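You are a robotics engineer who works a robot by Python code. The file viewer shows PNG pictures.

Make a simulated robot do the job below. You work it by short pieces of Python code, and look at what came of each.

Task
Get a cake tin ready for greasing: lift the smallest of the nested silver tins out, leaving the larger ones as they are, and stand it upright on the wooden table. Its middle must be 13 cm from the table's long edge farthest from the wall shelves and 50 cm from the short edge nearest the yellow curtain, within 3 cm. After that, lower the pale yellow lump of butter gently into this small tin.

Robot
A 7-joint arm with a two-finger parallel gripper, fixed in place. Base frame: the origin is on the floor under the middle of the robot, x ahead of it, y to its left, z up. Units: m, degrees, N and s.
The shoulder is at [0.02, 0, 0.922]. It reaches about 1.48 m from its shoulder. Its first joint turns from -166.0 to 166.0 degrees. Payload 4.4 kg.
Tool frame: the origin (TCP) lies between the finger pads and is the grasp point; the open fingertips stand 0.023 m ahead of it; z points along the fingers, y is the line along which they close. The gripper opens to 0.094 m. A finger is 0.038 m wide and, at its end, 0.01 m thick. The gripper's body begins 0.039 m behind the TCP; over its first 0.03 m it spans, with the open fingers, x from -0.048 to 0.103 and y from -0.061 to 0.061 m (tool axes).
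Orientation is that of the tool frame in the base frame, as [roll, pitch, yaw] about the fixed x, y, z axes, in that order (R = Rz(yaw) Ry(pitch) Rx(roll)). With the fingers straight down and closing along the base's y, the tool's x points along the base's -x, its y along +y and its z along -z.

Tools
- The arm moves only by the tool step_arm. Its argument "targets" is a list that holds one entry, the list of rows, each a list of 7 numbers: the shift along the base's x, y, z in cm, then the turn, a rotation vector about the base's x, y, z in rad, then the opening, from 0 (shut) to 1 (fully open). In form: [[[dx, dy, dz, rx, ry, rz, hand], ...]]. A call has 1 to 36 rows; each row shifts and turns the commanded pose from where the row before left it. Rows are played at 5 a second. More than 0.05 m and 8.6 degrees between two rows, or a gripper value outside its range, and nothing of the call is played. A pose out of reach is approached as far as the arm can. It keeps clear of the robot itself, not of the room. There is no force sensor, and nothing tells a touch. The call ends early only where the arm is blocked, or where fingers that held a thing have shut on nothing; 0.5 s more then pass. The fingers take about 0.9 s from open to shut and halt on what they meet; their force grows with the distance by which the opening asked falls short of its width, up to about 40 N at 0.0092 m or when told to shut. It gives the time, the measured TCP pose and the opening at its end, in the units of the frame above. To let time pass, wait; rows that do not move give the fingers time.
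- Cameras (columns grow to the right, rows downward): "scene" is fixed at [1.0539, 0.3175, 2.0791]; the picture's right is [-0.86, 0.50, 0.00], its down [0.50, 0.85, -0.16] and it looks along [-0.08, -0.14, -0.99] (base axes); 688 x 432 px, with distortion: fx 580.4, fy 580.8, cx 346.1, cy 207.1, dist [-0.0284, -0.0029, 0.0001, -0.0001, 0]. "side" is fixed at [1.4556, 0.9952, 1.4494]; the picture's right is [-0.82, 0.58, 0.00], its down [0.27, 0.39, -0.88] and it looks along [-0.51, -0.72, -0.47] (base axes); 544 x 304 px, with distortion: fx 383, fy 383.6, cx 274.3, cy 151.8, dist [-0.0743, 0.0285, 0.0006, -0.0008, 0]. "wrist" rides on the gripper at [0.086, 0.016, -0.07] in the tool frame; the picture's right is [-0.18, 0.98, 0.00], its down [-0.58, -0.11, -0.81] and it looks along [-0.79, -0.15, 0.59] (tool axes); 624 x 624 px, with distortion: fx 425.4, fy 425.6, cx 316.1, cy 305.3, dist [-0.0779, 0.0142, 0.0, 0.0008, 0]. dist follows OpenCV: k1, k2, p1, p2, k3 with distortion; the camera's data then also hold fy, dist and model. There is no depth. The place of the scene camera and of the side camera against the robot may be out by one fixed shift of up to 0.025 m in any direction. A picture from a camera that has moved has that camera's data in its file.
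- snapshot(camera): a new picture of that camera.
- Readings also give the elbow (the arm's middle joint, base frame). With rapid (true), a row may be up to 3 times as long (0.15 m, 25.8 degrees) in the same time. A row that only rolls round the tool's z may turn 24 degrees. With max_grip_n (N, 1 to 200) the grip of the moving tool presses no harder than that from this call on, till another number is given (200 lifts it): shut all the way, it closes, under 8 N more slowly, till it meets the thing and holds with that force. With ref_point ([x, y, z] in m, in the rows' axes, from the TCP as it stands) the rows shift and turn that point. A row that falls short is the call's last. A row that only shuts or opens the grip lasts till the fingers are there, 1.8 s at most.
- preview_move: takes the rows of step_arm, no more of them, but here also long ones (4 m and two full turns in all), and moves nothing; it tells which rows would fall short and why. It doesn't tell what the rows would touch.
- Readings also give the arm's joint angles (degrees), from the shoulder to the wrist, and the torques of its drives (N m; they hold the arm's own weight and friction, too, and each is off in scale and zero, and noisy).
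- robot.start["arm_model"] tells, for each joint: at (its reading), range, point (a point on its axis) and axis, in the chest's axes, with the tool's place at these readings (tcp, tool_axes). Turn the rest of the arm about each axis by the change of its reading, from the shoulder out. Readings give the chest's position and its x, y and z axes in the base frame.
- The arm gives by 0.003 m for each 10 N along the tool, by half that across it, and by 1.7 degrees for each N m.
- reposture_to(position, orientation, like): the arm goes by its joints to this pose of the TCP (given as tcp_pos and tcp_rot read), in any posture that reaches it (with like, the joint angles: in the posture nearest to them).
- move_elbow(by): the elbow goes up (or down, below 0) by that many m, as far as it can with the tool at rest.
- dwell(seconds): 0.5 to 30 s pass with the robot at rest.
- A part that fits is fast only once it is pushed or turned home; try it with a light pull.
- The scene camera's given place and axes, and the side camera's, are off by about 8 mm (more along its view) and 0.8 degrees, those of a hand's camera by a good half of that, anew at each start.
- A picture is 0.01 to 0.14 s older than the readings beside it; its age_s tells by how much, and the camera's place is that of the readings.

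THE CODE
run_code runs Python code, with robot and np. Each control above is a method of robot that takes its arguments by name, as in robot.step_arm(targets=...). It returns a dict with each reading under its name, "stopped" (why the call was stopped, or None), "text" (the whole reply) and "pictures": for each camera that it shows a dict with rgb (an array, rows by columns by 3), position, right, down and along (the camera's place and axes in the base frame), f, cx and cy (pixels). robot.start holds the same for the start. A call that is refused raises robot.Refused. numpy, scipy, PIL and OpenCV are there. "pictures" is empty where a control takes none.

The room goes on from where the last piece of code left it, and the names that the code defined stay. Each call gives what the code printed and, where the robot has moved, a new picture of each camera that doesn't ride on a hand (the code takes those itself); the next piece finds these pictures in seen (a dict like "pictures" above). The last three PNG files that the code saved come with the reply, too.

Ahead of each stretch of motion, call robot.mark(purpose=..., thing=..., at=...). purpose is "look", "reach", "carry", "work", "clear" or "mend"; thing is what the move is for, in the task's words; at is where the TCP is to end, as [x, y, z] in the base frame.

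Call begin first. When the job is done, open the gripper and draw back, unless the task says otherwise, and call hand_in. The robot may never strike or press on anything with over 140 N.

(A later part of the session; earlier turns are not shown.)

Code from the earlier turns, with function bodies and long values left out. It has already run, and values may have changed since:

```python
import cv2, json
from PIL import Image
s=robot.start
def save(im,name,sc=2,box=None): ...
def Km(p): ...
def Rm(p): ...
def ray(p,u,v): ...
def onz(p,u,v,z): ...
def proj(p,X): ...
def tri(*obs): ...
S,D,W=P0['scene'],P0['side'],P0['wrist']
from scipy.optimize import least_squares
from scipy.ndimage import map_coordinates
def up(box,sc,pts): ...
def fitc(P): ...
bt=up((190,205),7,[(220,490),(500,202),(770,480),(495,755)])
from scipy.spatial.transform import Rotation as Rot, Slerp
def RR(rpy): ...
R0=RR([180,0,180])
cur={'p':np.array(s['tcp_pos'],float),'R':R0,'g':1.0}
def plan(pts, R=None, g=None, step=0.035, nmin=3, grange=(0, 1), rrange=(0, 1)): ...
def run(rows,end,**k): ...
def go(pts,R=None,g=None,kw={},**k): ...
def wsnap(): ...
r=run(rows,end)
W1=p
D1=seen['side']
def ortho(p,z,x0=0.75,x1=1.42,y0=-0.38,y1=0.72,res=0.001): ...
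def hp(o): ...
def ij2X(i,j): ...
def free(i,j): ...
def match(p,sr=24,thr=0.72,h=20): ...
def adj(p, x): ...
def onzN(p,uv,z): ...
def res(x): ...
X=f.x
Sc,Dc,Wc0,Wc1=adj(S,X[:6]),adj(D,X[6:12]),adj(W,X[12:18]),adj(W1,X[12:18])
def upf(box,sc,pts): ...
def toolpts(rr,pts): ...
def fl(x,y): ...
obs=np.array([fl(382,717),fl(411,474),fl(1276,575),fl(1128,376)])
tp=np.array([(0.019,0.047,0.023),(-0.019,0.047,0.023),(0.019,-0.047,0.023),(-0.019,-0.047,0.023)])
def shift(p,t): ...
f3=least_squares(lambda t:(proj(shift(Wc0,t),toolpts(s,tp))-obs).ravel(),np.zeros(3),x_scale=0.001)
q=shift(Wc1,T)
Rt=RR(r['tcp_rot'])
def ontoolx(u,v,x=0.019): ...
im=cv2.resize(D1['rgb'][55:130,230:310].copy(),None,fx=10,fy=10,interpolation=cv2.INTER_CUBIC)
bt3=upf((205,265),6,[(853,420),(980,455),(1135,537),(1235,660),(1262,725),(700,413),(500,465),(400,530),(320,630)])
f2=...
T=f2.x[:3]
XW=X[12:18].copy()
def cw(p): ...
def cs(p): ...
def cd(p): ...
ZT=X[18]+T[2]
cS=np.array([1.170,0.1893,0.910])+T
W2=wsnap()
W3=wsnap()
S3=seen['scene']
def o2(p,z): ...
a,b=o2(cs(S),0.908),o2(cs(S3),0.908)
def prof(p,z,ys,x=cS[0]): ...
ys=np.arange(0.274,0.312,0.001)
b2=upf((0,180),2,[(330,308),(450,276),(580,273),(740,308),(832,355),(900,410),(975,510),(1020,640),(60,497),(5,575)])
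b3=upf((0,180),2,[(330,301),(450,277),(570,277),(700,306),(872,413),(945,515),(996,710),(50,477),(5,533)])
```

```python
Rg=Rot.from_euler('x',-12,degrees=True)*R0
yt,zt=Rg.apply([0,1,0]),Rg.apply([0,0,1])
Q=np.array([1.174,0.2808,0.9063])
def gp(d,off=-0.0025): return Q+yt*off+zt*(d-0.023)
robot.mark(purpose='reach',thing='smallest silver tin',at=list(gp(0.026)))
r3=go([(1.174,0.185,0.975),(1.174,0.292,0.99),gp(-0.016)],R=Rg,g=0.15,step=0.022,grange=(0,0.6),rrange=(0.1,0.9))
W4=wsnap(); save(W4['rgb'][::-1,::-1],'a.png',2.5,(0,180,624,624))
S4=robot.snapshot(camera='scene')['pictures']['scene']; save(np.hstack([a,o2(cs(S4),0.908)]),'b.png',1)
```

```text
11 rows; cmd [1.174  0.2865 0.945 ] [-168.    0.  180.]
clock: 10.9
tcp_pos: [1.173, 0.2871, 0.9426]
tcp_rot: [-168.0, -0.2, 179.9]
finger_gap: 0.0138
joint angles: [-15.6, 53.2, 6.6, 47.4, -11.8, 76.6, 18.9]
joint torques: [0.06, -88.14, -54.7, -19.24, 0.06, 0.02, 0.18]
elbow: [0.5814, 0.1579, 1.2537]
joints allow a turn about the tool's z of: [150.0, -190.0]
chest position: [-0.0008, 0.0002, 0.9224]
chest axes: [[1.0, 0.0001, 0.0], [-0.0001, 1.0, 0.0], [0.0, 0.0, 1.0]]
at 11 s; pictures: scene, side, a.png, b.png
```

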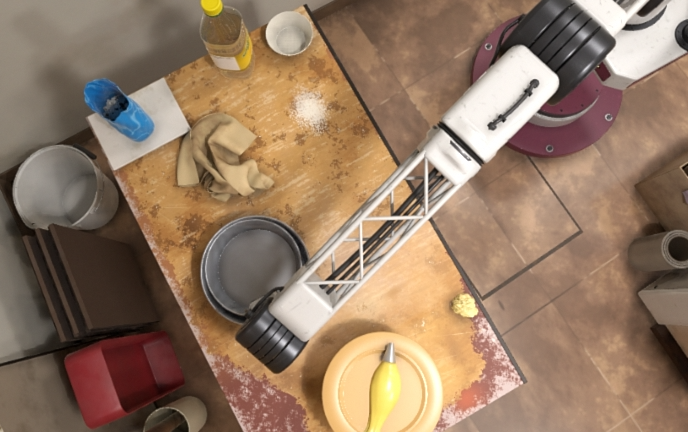

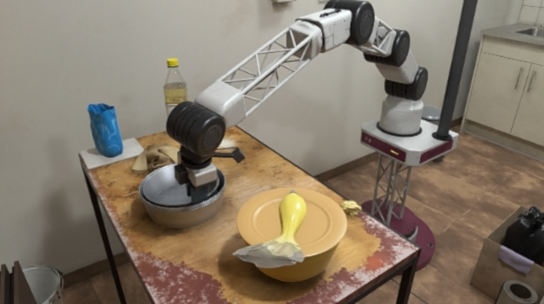

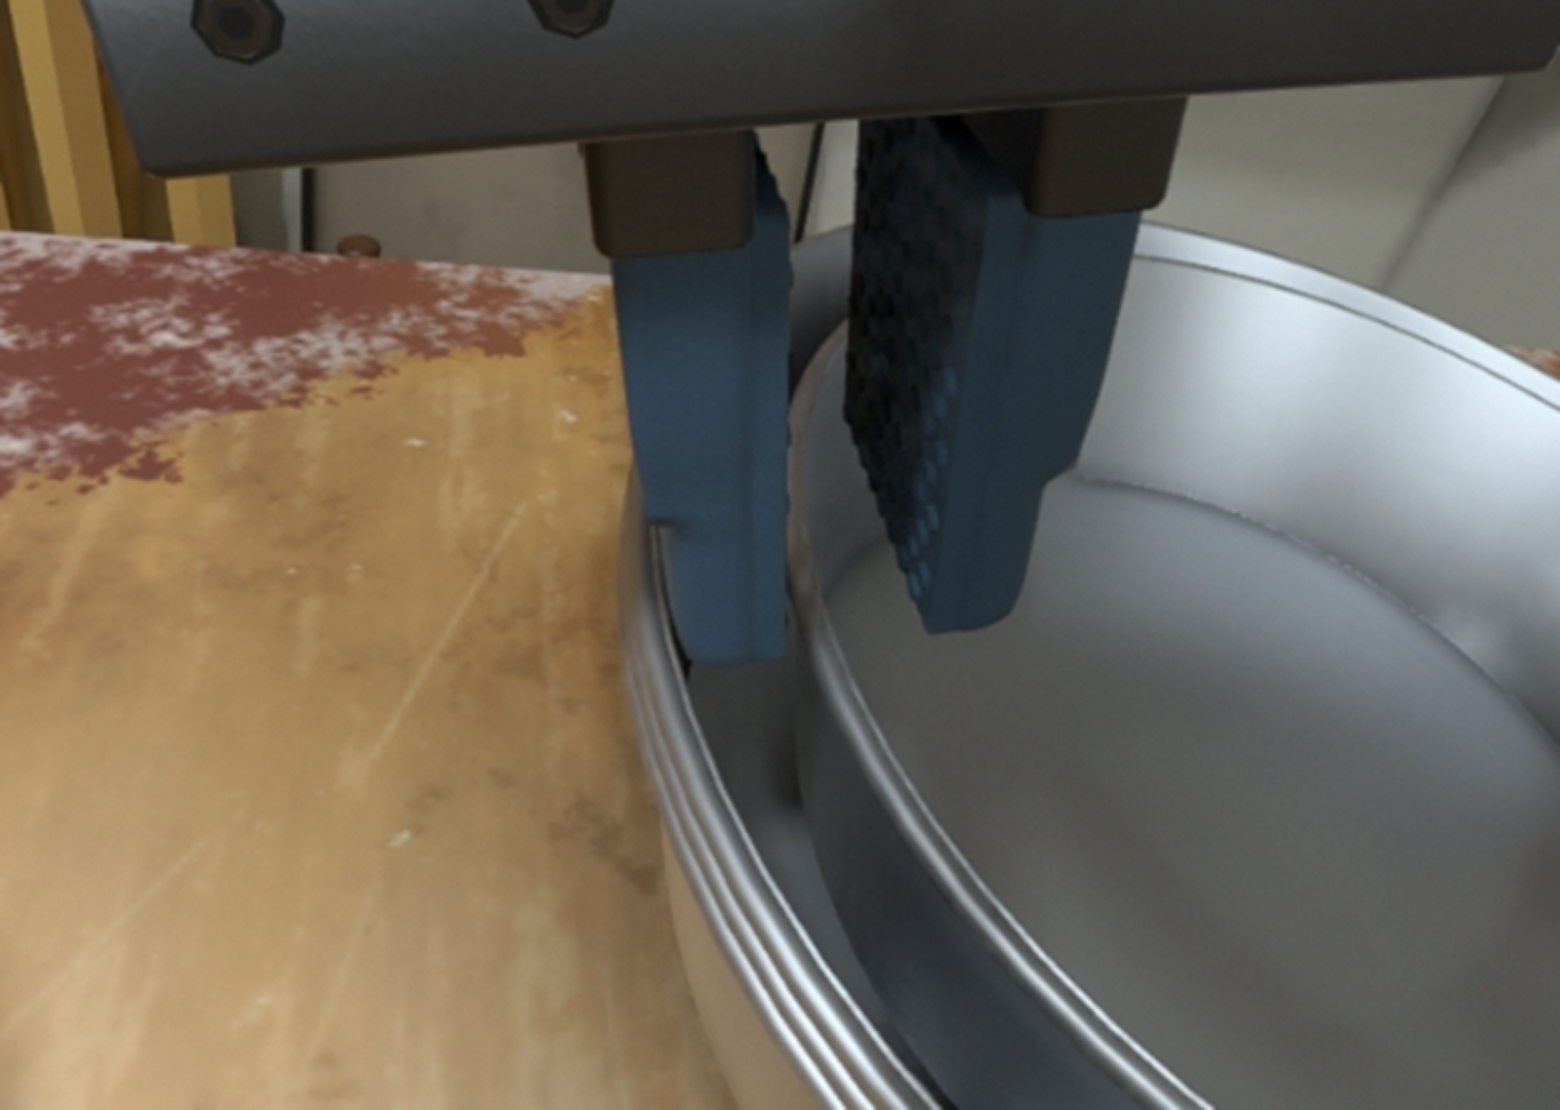

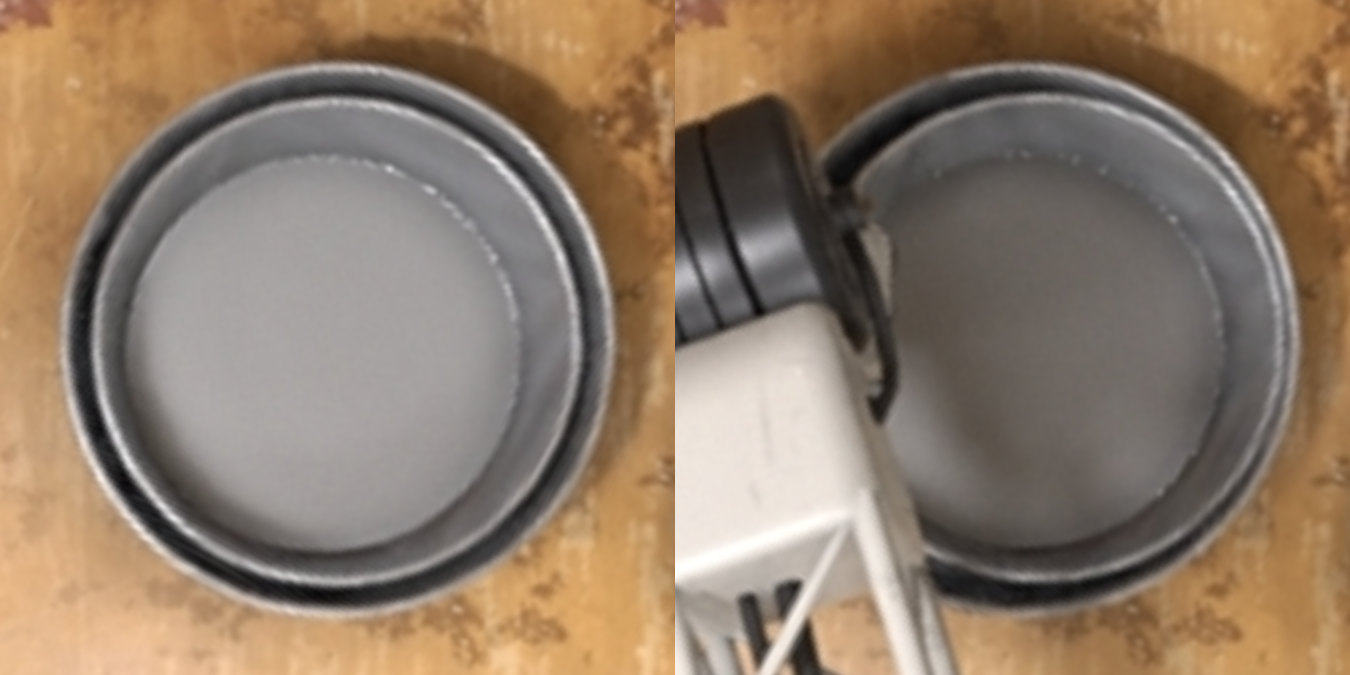

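```python
q4=cw(W4)
smo=[fl(*t) for t in [(790,420),(788,550),(798,620),(830,712),(880,800),(960,900),(1060,1010),(1170,1105)]]
smi=[fl(*t) for t in [(806,450),(808,530),(828,620),(870,725),(950,840),(1060,968),(1210,1105)]]
bgi=[fl(*t) for t in [(657,560),(683,675),(715,770),(780,895),(860,1015),(935,1105)]]
for nm,pts,z in (('small outer',smo,0.9055),('small inner',smi,0.9065),('big inner',bgi,0.911)):
    Pn=onzN(q4,pts,z); print(nm,fitc(Pn)); print(Pn)
far=[fl(*t) for t in [(1140,258),(1280,287),(1400,330),(1555,405)]]
for z in (0.903,0.9065,0.91): print(z,fitc(onzN(q4,smo+far,z)))
pos=np.array(r3['tcp_pos']); Rr=RR(r3['tcp_rot']); ax=Rr.apply([0,0,1])
for yy,z in ((0.0069,0.9055),(0.0169,0.911),(-0.0069,0.9065)):
    t=pos+Rr.apply([0,yy,0.023]); print(yy,t+ax*(z-t[2])/ax[2])
for pt in [(0.0177,0.0069,0.023),(0.0177,-0.0069,0.023),(-0.0177,-0.0069,0.023)]:
    u,v=proj(q4,toolpts(r3,pt))[0]; print((623.5-u)*2.5,(623.5-v)*2.5-450)
```

```text
small outer [1.1755 0.1941 0.0885 0.0004]
[[1.2113 0.2754 0.9055]
 [1.1845 0.2813 0.9055]
 [1.1728 0.2825 0.9055]
 [1.1596 0.2816 0.9055]
 [1.1484 0.2787 0.9055]
 [1.137  0.2735 0.9055]
 [1.1257 0.2671 0.9055]
 [1.1164 0.2599 0.9055]]
small inner [1.1753 0.1892 0.09   0.0002]
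[[1.2033 0.2749 0.9065]
 [1.1871 0.2782 0.9065]
 [1.1719 0.2791 0.9065]
 [1.157  0.2778 0.9065]
 [1.1428 0.2729 0.9065]
 [1.129  0.2661 0.9065]
 [1.1155 0.2567 0.9065]]
big inner [1.1738 0.1943 0.1058 0.0001]
[[1.1775 0.3001 0.911 ]
 [1.161  0.2991 0.911 ]
 [1.1495 0.2973 0.911 ]
 [1.1365 0.2933 0.911 ]
 [1.1255 0.2885 0.911 ]
 [1.118  0.2841 0.911 ]]
0.903 [1.1787 0.1811 0.0999 0.0006]
0.9065 [1.1756 0.1861 0.0964 0.0006]
0.91 [1.1725 0.191  0.0929 0.0006]
0.0069 [1.1729 0.2863 0.9055]
0.0169 [1.1729 0.2977 0.911 ]
-0.0069 [1.1728 0.2724 0.9065]
800.6900977458636 671.6555502353342
933.022708299884 649.9350877873255
848.7099475209426 427.6157433970891
at 11 s; pictures: none, as the robot has not moved
```

```python
dy=np.array([0.0005,-0.0022,0])
r4=go([gp(-0.012)+dy,gp(-0.002)+dy,gp(0.025)+dy],step=0.008)
W5=wsnap(); save(W5['rgb'][::-1,::-1],'a.png',2,(0,180,624,624))
err=np.array(r4['tcp_pos'])-cur['p']; print(err)
if r4['stopped'] is None and err[2]<0.0015:
    rows=[[0,0.15,0,0,0,0,0],[0,0.1,0,0,0,0,0],[0,0.1,0,0,0,0,0],[0,0,0,0,0,0,0],[0,0,0,0,0,0,0]]
    r5=run(rows,{'p':cur['p']+[0,0.0035,0],'g':0.0})
    W6=wsnap(); save(W6['rgb'][::-1,::-1],'b.png',2,(0,180,624,624))
```

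```text
8 rows; cmd [1.1745 0.2757 0.9049] [-168.    0.  180.]
clock: 12.9
tcp_pos: [1.1747, 0.2755, 0.9089]
tcp_rot: [-168.3, 0.1, 179.9]
finger_gap: 0.0136
joint angles: [-15.1, 53.5, 7.7, 48.3, -11.7, 73.9, 18.8]
joint torques: [-1.18, -78.32, -47.53, -16.13, 0.23, -0.34, 0.18]
elbow: [0.5925, 0.1508, 1.2431]
joints allow a turn about the tool's z of: [150.0, -190.0]
chest position: [-0.0009, 0.0002, 0.9224]
chest axes: [[1.0, 0.0, 0.0001], [0.0, 1.0, 0.0], [-0.0001, 0.0, 1.0]]
[ 0.0002 -0.0002  0.004 ]
at 13 s; pictures: scene, side, a.png
```

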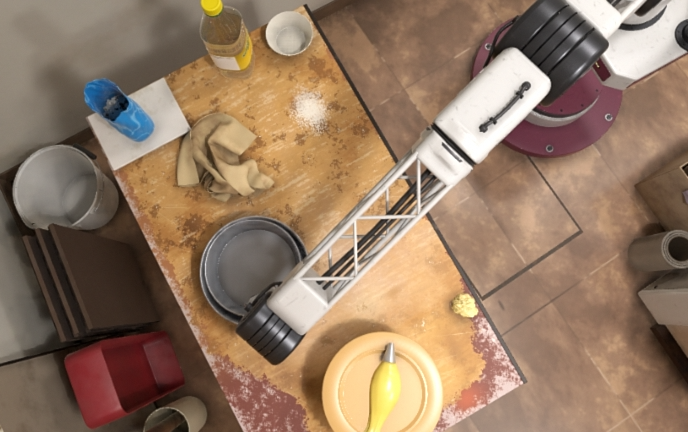

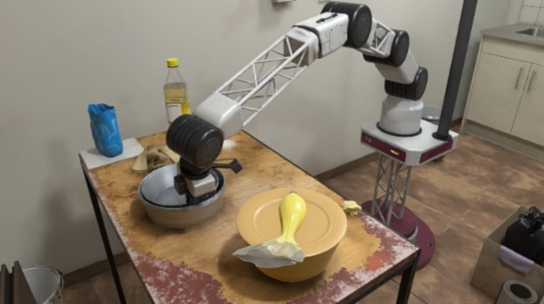

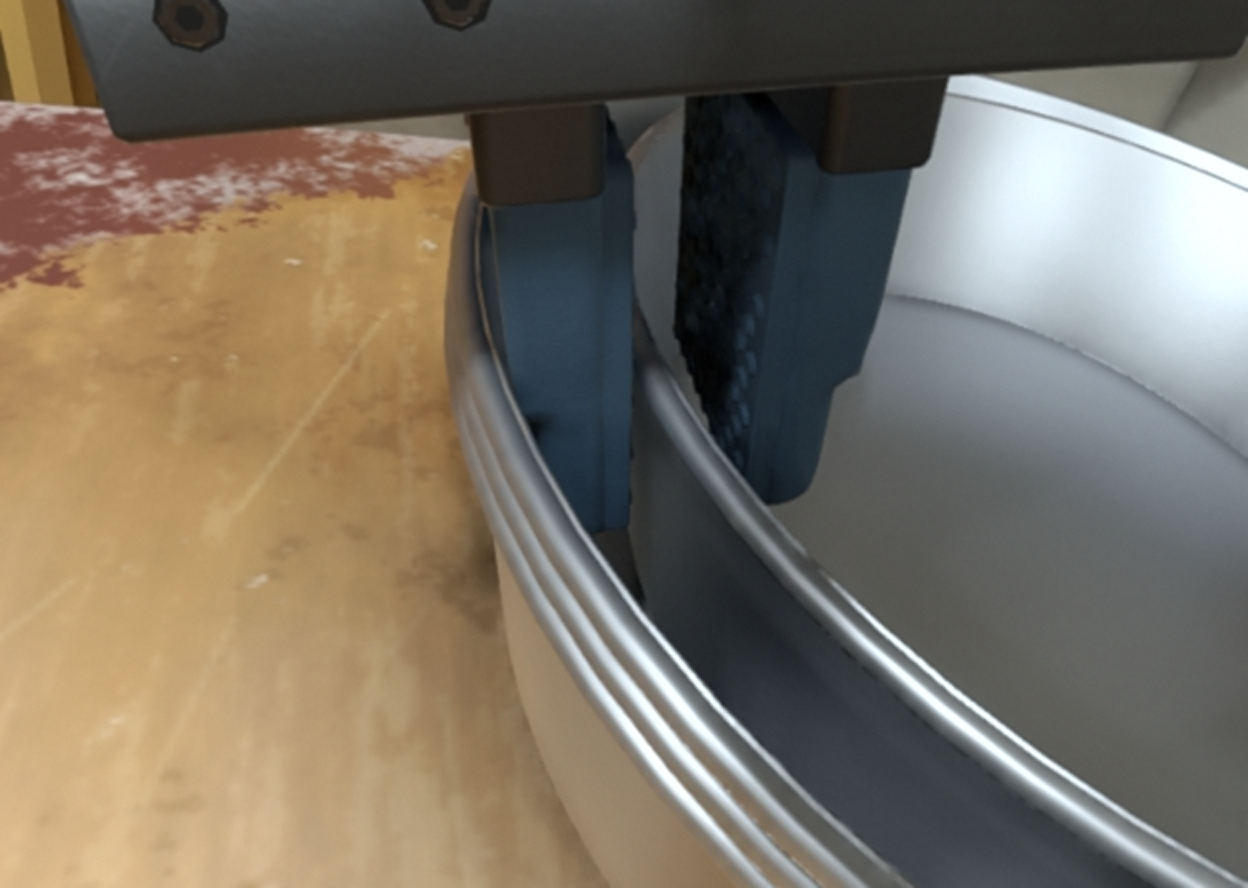

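```python
q5=cw(W5)
f5=lambda pts:upf((0,180),2,pts)
smo5=f5([(640,375),(680,445),(750,538),(850,645),(950,735),(1070,830),(1160,886)])
smi5=f5([(640,310),(680,385),(770,510),(850,595),(1000,725),(1150,828),(1240,882)])
bgi5=f5([(485,300),(515,400),(585,530),(650,622),(760,750),(900,878)])
for nm,pts,z in (('small outer',smo5,0.9055),('small inner',smi5,0.9065),('big inner',bgi5,0.911)):
    Pn=onzN(q5,pts,z); print(nm,fitc(Pn)); print(Pn)
for pt in [(0,0.0068,0.023),(0,0.0168,0.023),(0,0.0068,0.001),(0,0.0195,0.001),(0,-0.0068,0.023)]: print(pt,toolpts(r4,pt))
save(W5['rgb'][::-1,::-1],'a.png',5,(200,220,470,500))
save(np.hstack([o2(cs(S4),0.908),o2(cs(seen['scene']),0.908)]),'b.png',1)
save(np.hstack([D['rgb'][140:240,130:240],seen['side']['rgb'][140:240,130:240]]),'c.png',7)
```

```text
small outer [1.1755 0.1841 0.0984 0.0001]
[[1.1629 0.2817 0.9055]
 [1.1518 0.2797 0.9055]
 [1.1395 0.2756 0.9055]
 [1.1274 0.2699 0.9055]
 [1.1185 0.2643 0.9055]
 [1.1099 0.2578 0.9055]
 [1.105  0.2525 0.9055]]
small inner [1.1766 0.183  0.0963 0.0001]
[[1.1742 0.2795 0.9065]
 [1.1602 0.2777 0.9065]
 [1.142  0.2729 0.9065]
 [1.1318 0.2684 0.9065]
 [1.1183 0.2599 0.9065]
 [1.1086 0.2513 0.9065]
 [1.1037 0.246  0.9065]]
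big inner [1.1726 0.1957 0.1043 0.0001]
[[1.1688 0.2999 0.911 ]
 [1.1526 0.2981 0.911 ]
 [1.1368 0.2936 0.911 ]
 [1.1277 0.2898 0.911 ]
 [1.1169 0.2841 0.911 ]
 [1.1075 0.2771 0.911 ]]
(0, 0.0068, 0.023) [1.1747 0.2775 0.885 ]
(0, 0.0168, 0.023) [1.1748 0.2873 0.883 ]
(0, 0.0068, 0.001) [1.1747 0.282  0.9065]
(0, 0.0195, 0.001) [1.1747 0.2944 0.904 ]
(0, -0.0068, 0.023) [1.1747 0.2642 0.8878]
at 13 s; pictures: a.png, b.png, c.png
```

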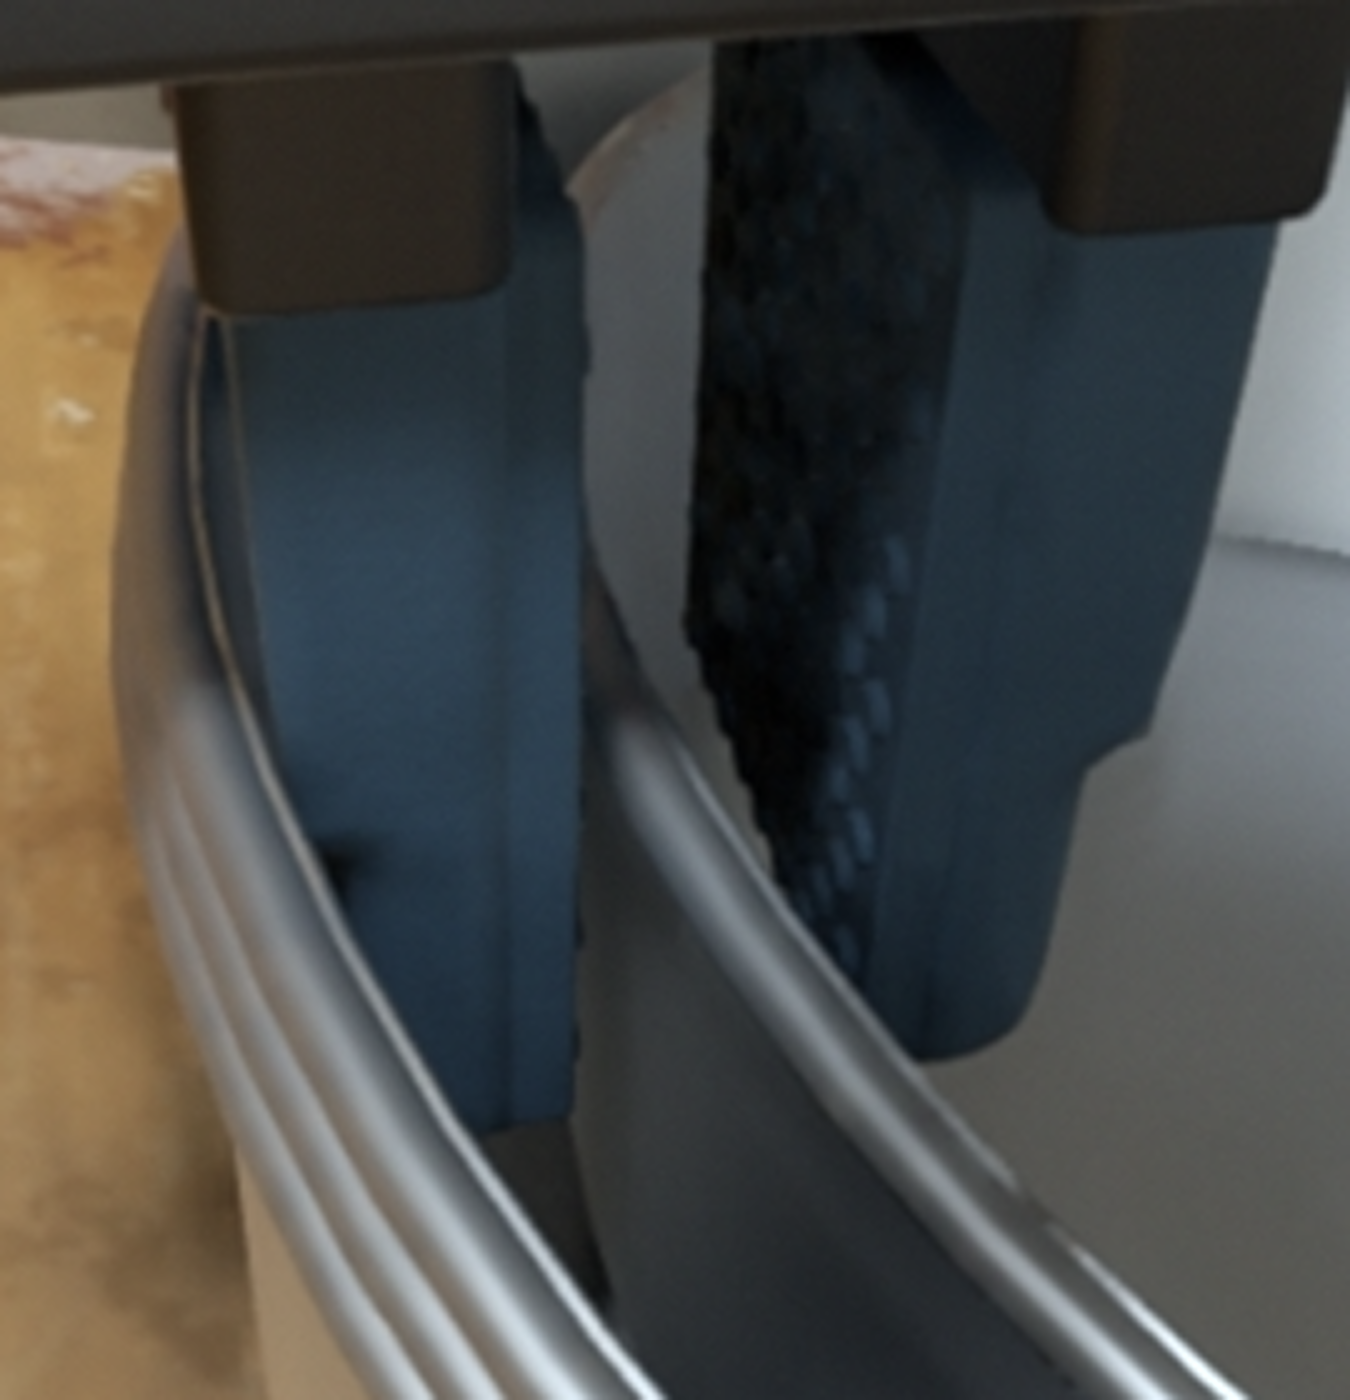

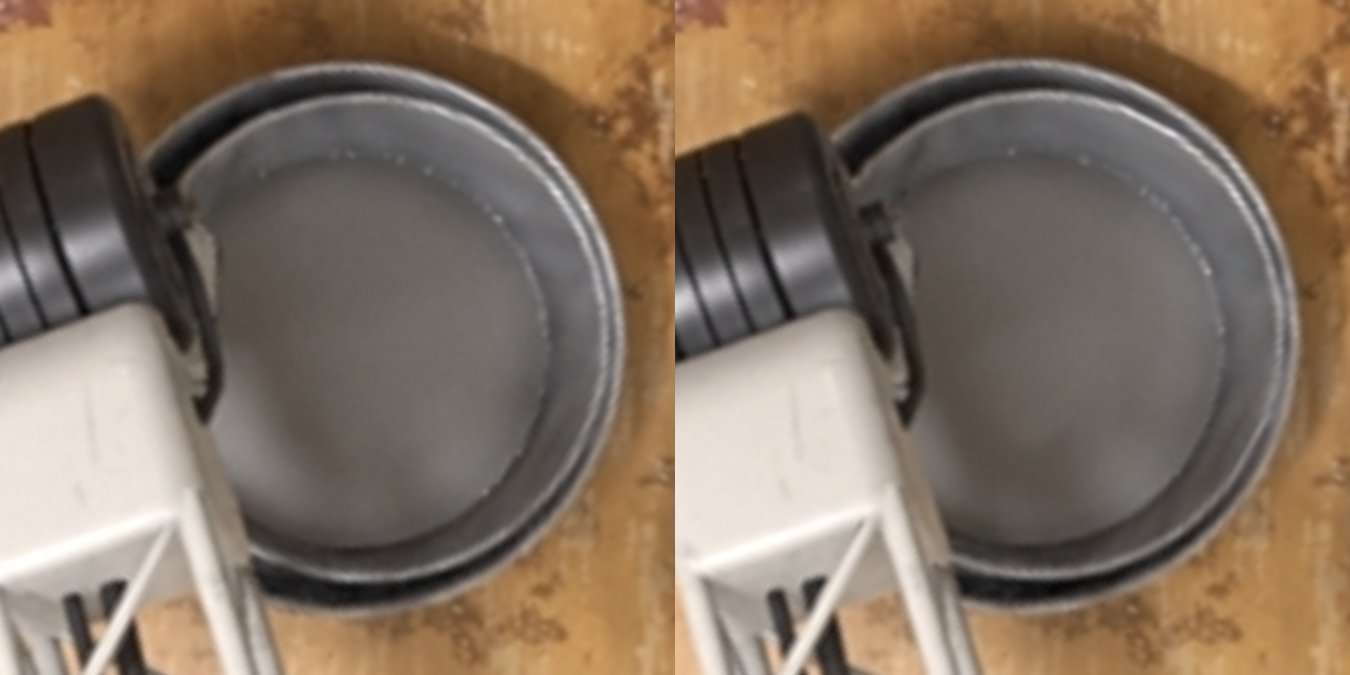

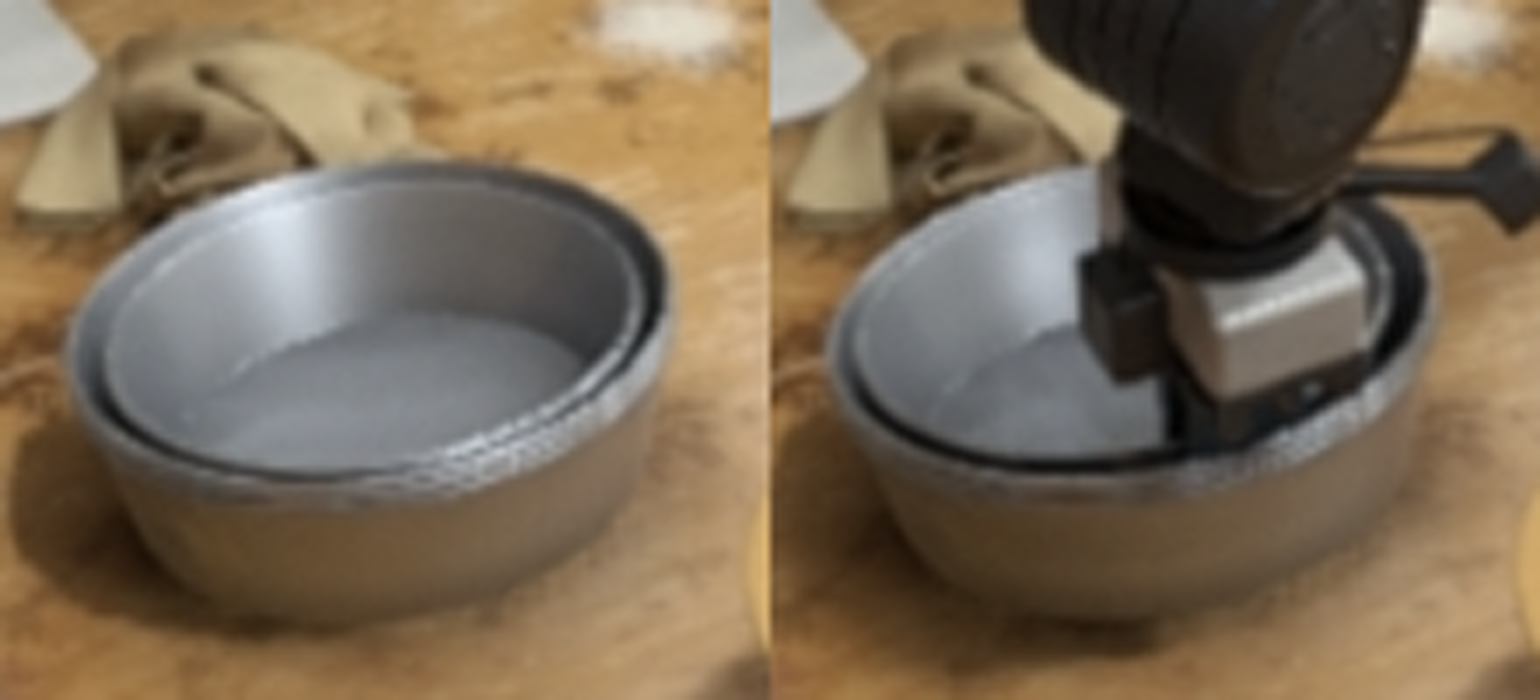

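```python
rows=[[0,0.04,0.4,0,0,0,0.15],[0,0.04,0.35,0,0,0,0.15],[0,0.15,0,0,0,0,0],[0,0.25,0,0,0,0,0],[0,0.05,0,0,0,0,0],[0,0,0,0,0,0,0],[0,0,0,0,0,0,0]]
r5=run(rows,{'p':cur['p']+np.array(rows)[:,:3].sum(0)/100,'g':0.0})
W6=wsnap(); save(W6['rgb'][::-1,::-1],'b.png',2,(0,180,624,624))
```

```text
7 rows; cmd [1.1745 0.281  0.9124] [-168.    0.  180.]
clock: 14.3
tcp_pos: [1.1746, 0.2811, 0.9122]
tcp_rot: [-167.9, 0.0, 179.8]
finger_gap: 0.0052
joint angles: [-15.4, 53.8, 7.5, 47.8, -12.1, 74.6, 19.2]
joint torques: [-0.55, -86.46, -53.51, -19.59, 0.16, -0.08, 0.15]
elbow: [0.5899, 0.1574, 1.2405]
joints allow a turn about the tool's z of: [150.0, -190.0]
chest position: [-0.0008, 0.0002, 0.9224]
chest axes: [[1.0, 0.0, 0.0], [0.0, 1.0, 0.0], [0.0, 0.0, 1.0]]
at 14 s; pictures: scene, side, b.png
```

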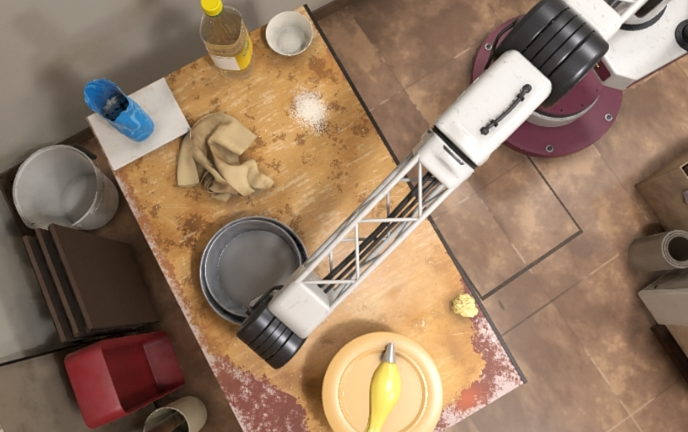

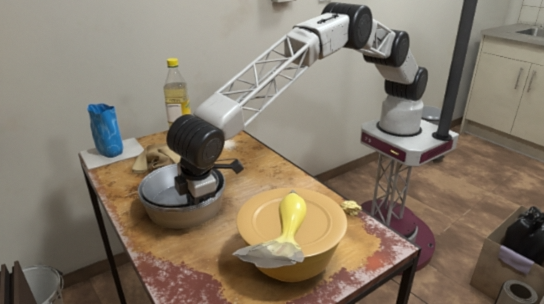

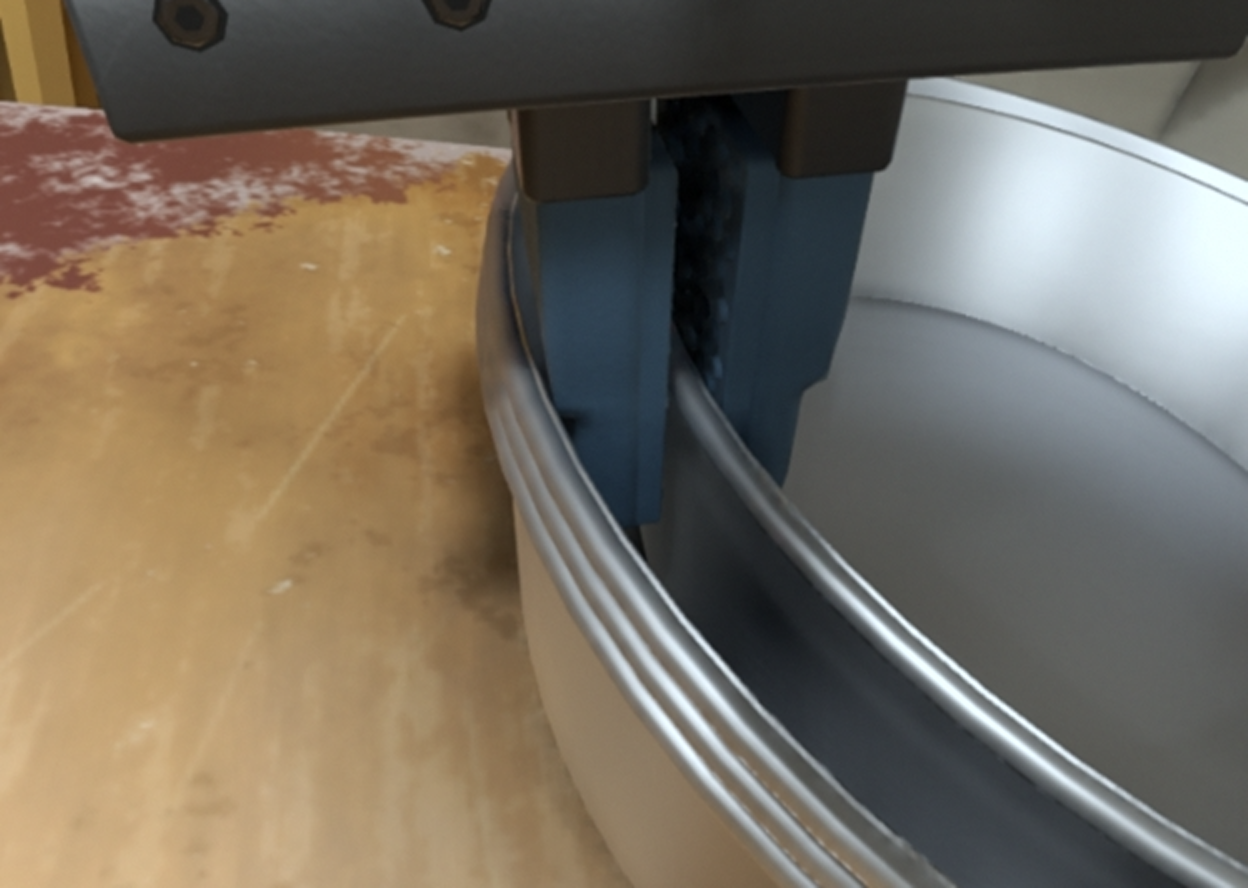

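```python
# table edges from the first scene picture
oT=ortho(cs(S),ZT).astype(float)
print('near edge',[(round(1.42-i*0.001,3),int(oT[i,330:880,0].mean())) for i in range(608,628)])
print('+y edge',[(round(0.72-j*0.001,3),int(oT[430:600,j,0].mean()),int(oT[430:600,j,1].mean())) for j in range(54,68)])
robot.mark(purpose='carry',thing='smallest silver tin',at=[0.936,0.254,0.90])
p0=cur['p'].copy()
r6=go([p0+[0,0.002,0.03],p0+[0,0.004,0.09]],step=0.014)
W7=wsnap(); save(W7['rgb'][::-1,::-1],'a.png',2,(0,180,624,624))
D7=robot.snapshot(camera='side')['pictures']['side']; save(D7['rgb'],'c.png',8,(115,110,250,240))
```

```text
near edge [(0.812, 216), (0.811, 216), (0.81, 214), (0.809, 205), (0.808, 182), (0.807, 145), (0.806, 108), (0.805, 83), (0.804, 73), (0.803, 72), (0.802, 72), (0.801, 73), (0.8, 78), (0.799, 91), (0.798, 110), (0.797, 130), (0.796, 142), (0.795, 146), (0.794, 146), (0.793, 146)]
+y edge [(0.666, 169, 143), (0.665, 169, 143), (0.664, 168, 142), (0.663, 167, 140), (0.662, 168, 141), (0.661, 177, 149), (0.66, 196, 167), (0.659, 217, 187), (0.658, 230, 199), (0.657, 232, 200), (0.656, 230, 196), (0.655, 227, 192), (0.654, 224, 189), (0.653, 223, 186)]
9 rows; cmd [1.1745 0.285  1.0024] [-168.    0.  180.]
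clock: 16.3
tcp_pos: [1.1745, 0.2841, 0.9989]
tcp_rot: [-168.0, 0.1, 179.9]
finger_gap: 0.0
joint angles: [-15.6, 52.5, 5.2, 45.6, -11.7, 80.2, 18.0]
joint torques: [0.34, -87.94, -54.43, -19.27, 0.02, 0.0, 0.27]
elbow: [0.5786, 0.1553, 1.2686]
joints allow a turn about the tool's z of: [150.0, -190.0]
chest position: [-0.0008, 0.0002, 0.9224]
chest axes: [[1.0, 0.0, 0.0], [0.0, 1.0, 0.0], [0.0, 0.0, 1.0]]
stopped in row 8: the held thing left the tool; the commanded pose is now the measured one
at 16 s; pictures: scene, side, a.png, c.png
```

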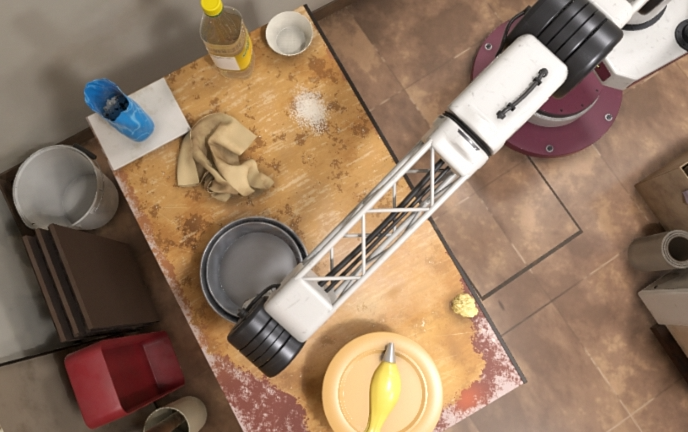

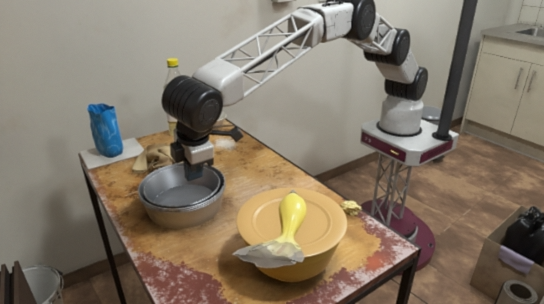

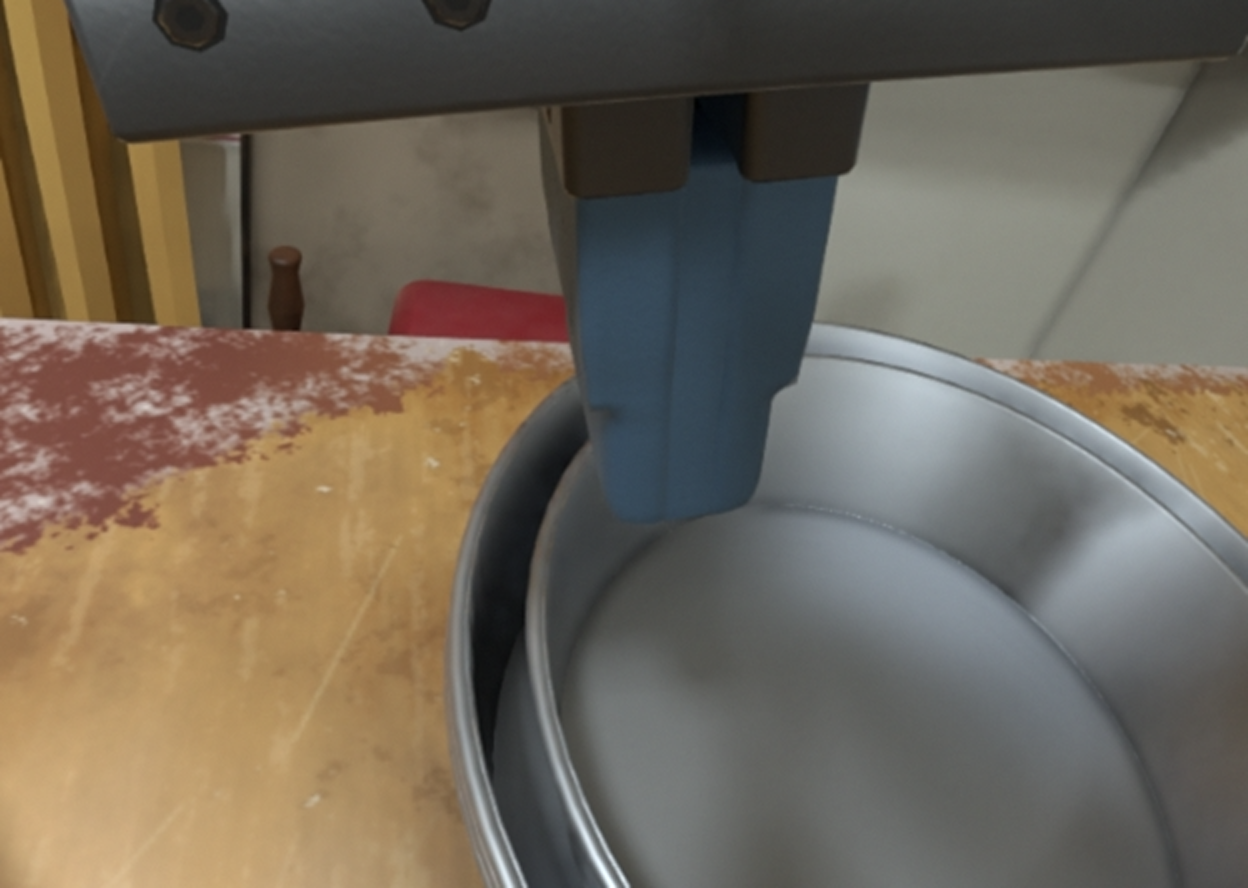

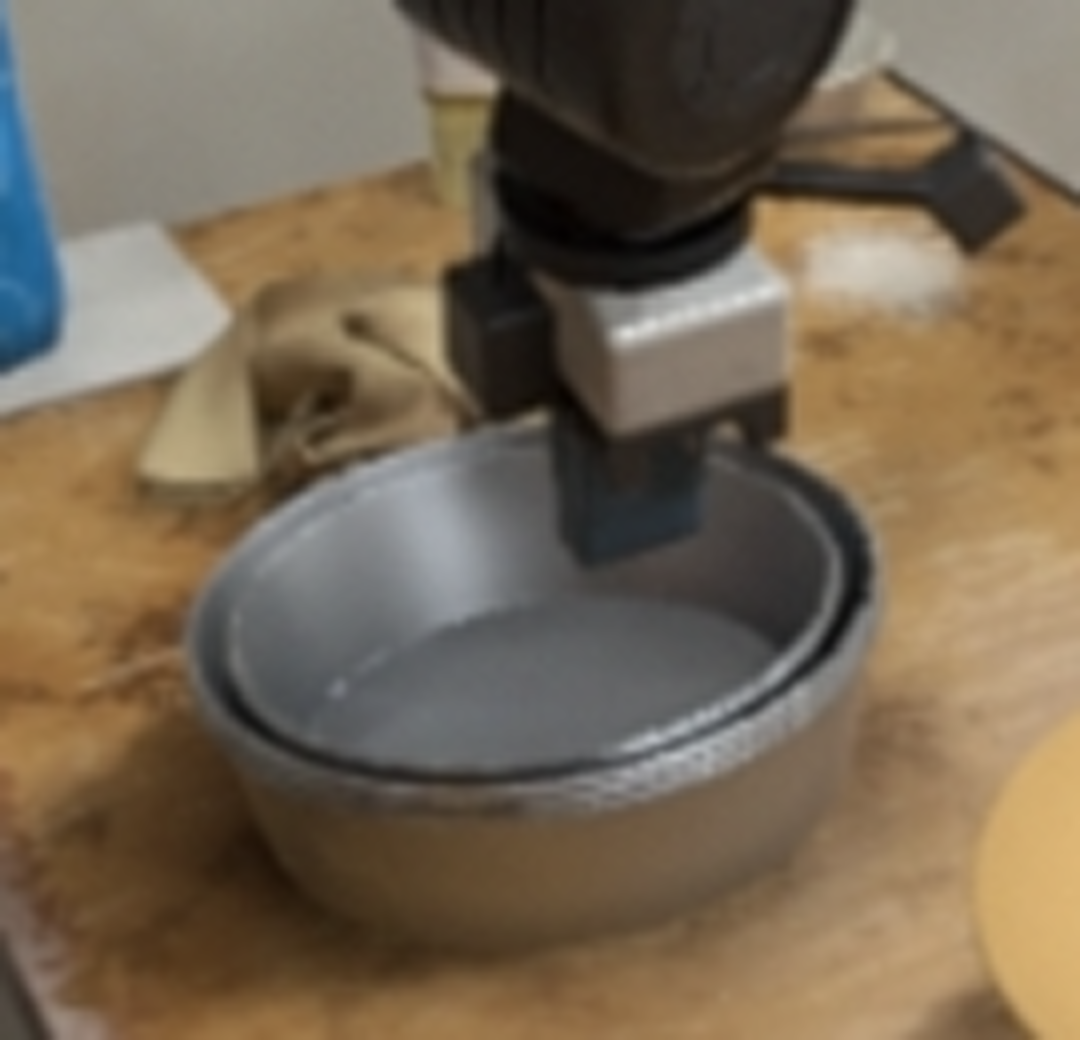

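```python
cur['p']=np.array(r6['tcp_pos']); 
S7=seen['scene']
q6,q7=cw(W6),cw(W7)
def overlay(p,q,circs,name,sc=2.5,box=(0,180,624,624)):
    im=cv2.resize(np.ascontiguousarray(p['rgb'][::-1,::-1][box[1]:box[3],box[0]:box[2]]),None,fx=sc,fy=sc,interpolation=cv2.INTER_CUBIC)
    t=np.radians(np.arange(0,360,3))
    for (cx,cy,z,rad),col in circs:
        Pn=np.c_[cx+rad*np.cos(t),cy+rad*np.sin(t),np.full(len(t),z)]
        C=(Pn-q['position'])@Rm(q).T; ok=(C[:,2]>0.02)&(np.hypot(C[:,0],C[:,1])<1.3*C[:,2])
        if ok.any():
          for u,v in proj(q,Pn[ok]): cv2.circle(im,(int((623.5-u-box[0])*sc),int((623.5-v-box[1])*sc)),2,col,-1)
    Image.fromarray(im).save(name)
circs=[((1.1756,0.1845,0.9063,0.0962),(255,0,0)),((1.174,0.192,0.911,0.1088),(0,255,0))]
overlay(W5,q5,circs,'a.png'); overlay(W6,q6,circs,'b.png'); overlay(W7,q7,circs,'c.png')
```

```text
at 16 s; pictures: a.png, b.png, c.png
```

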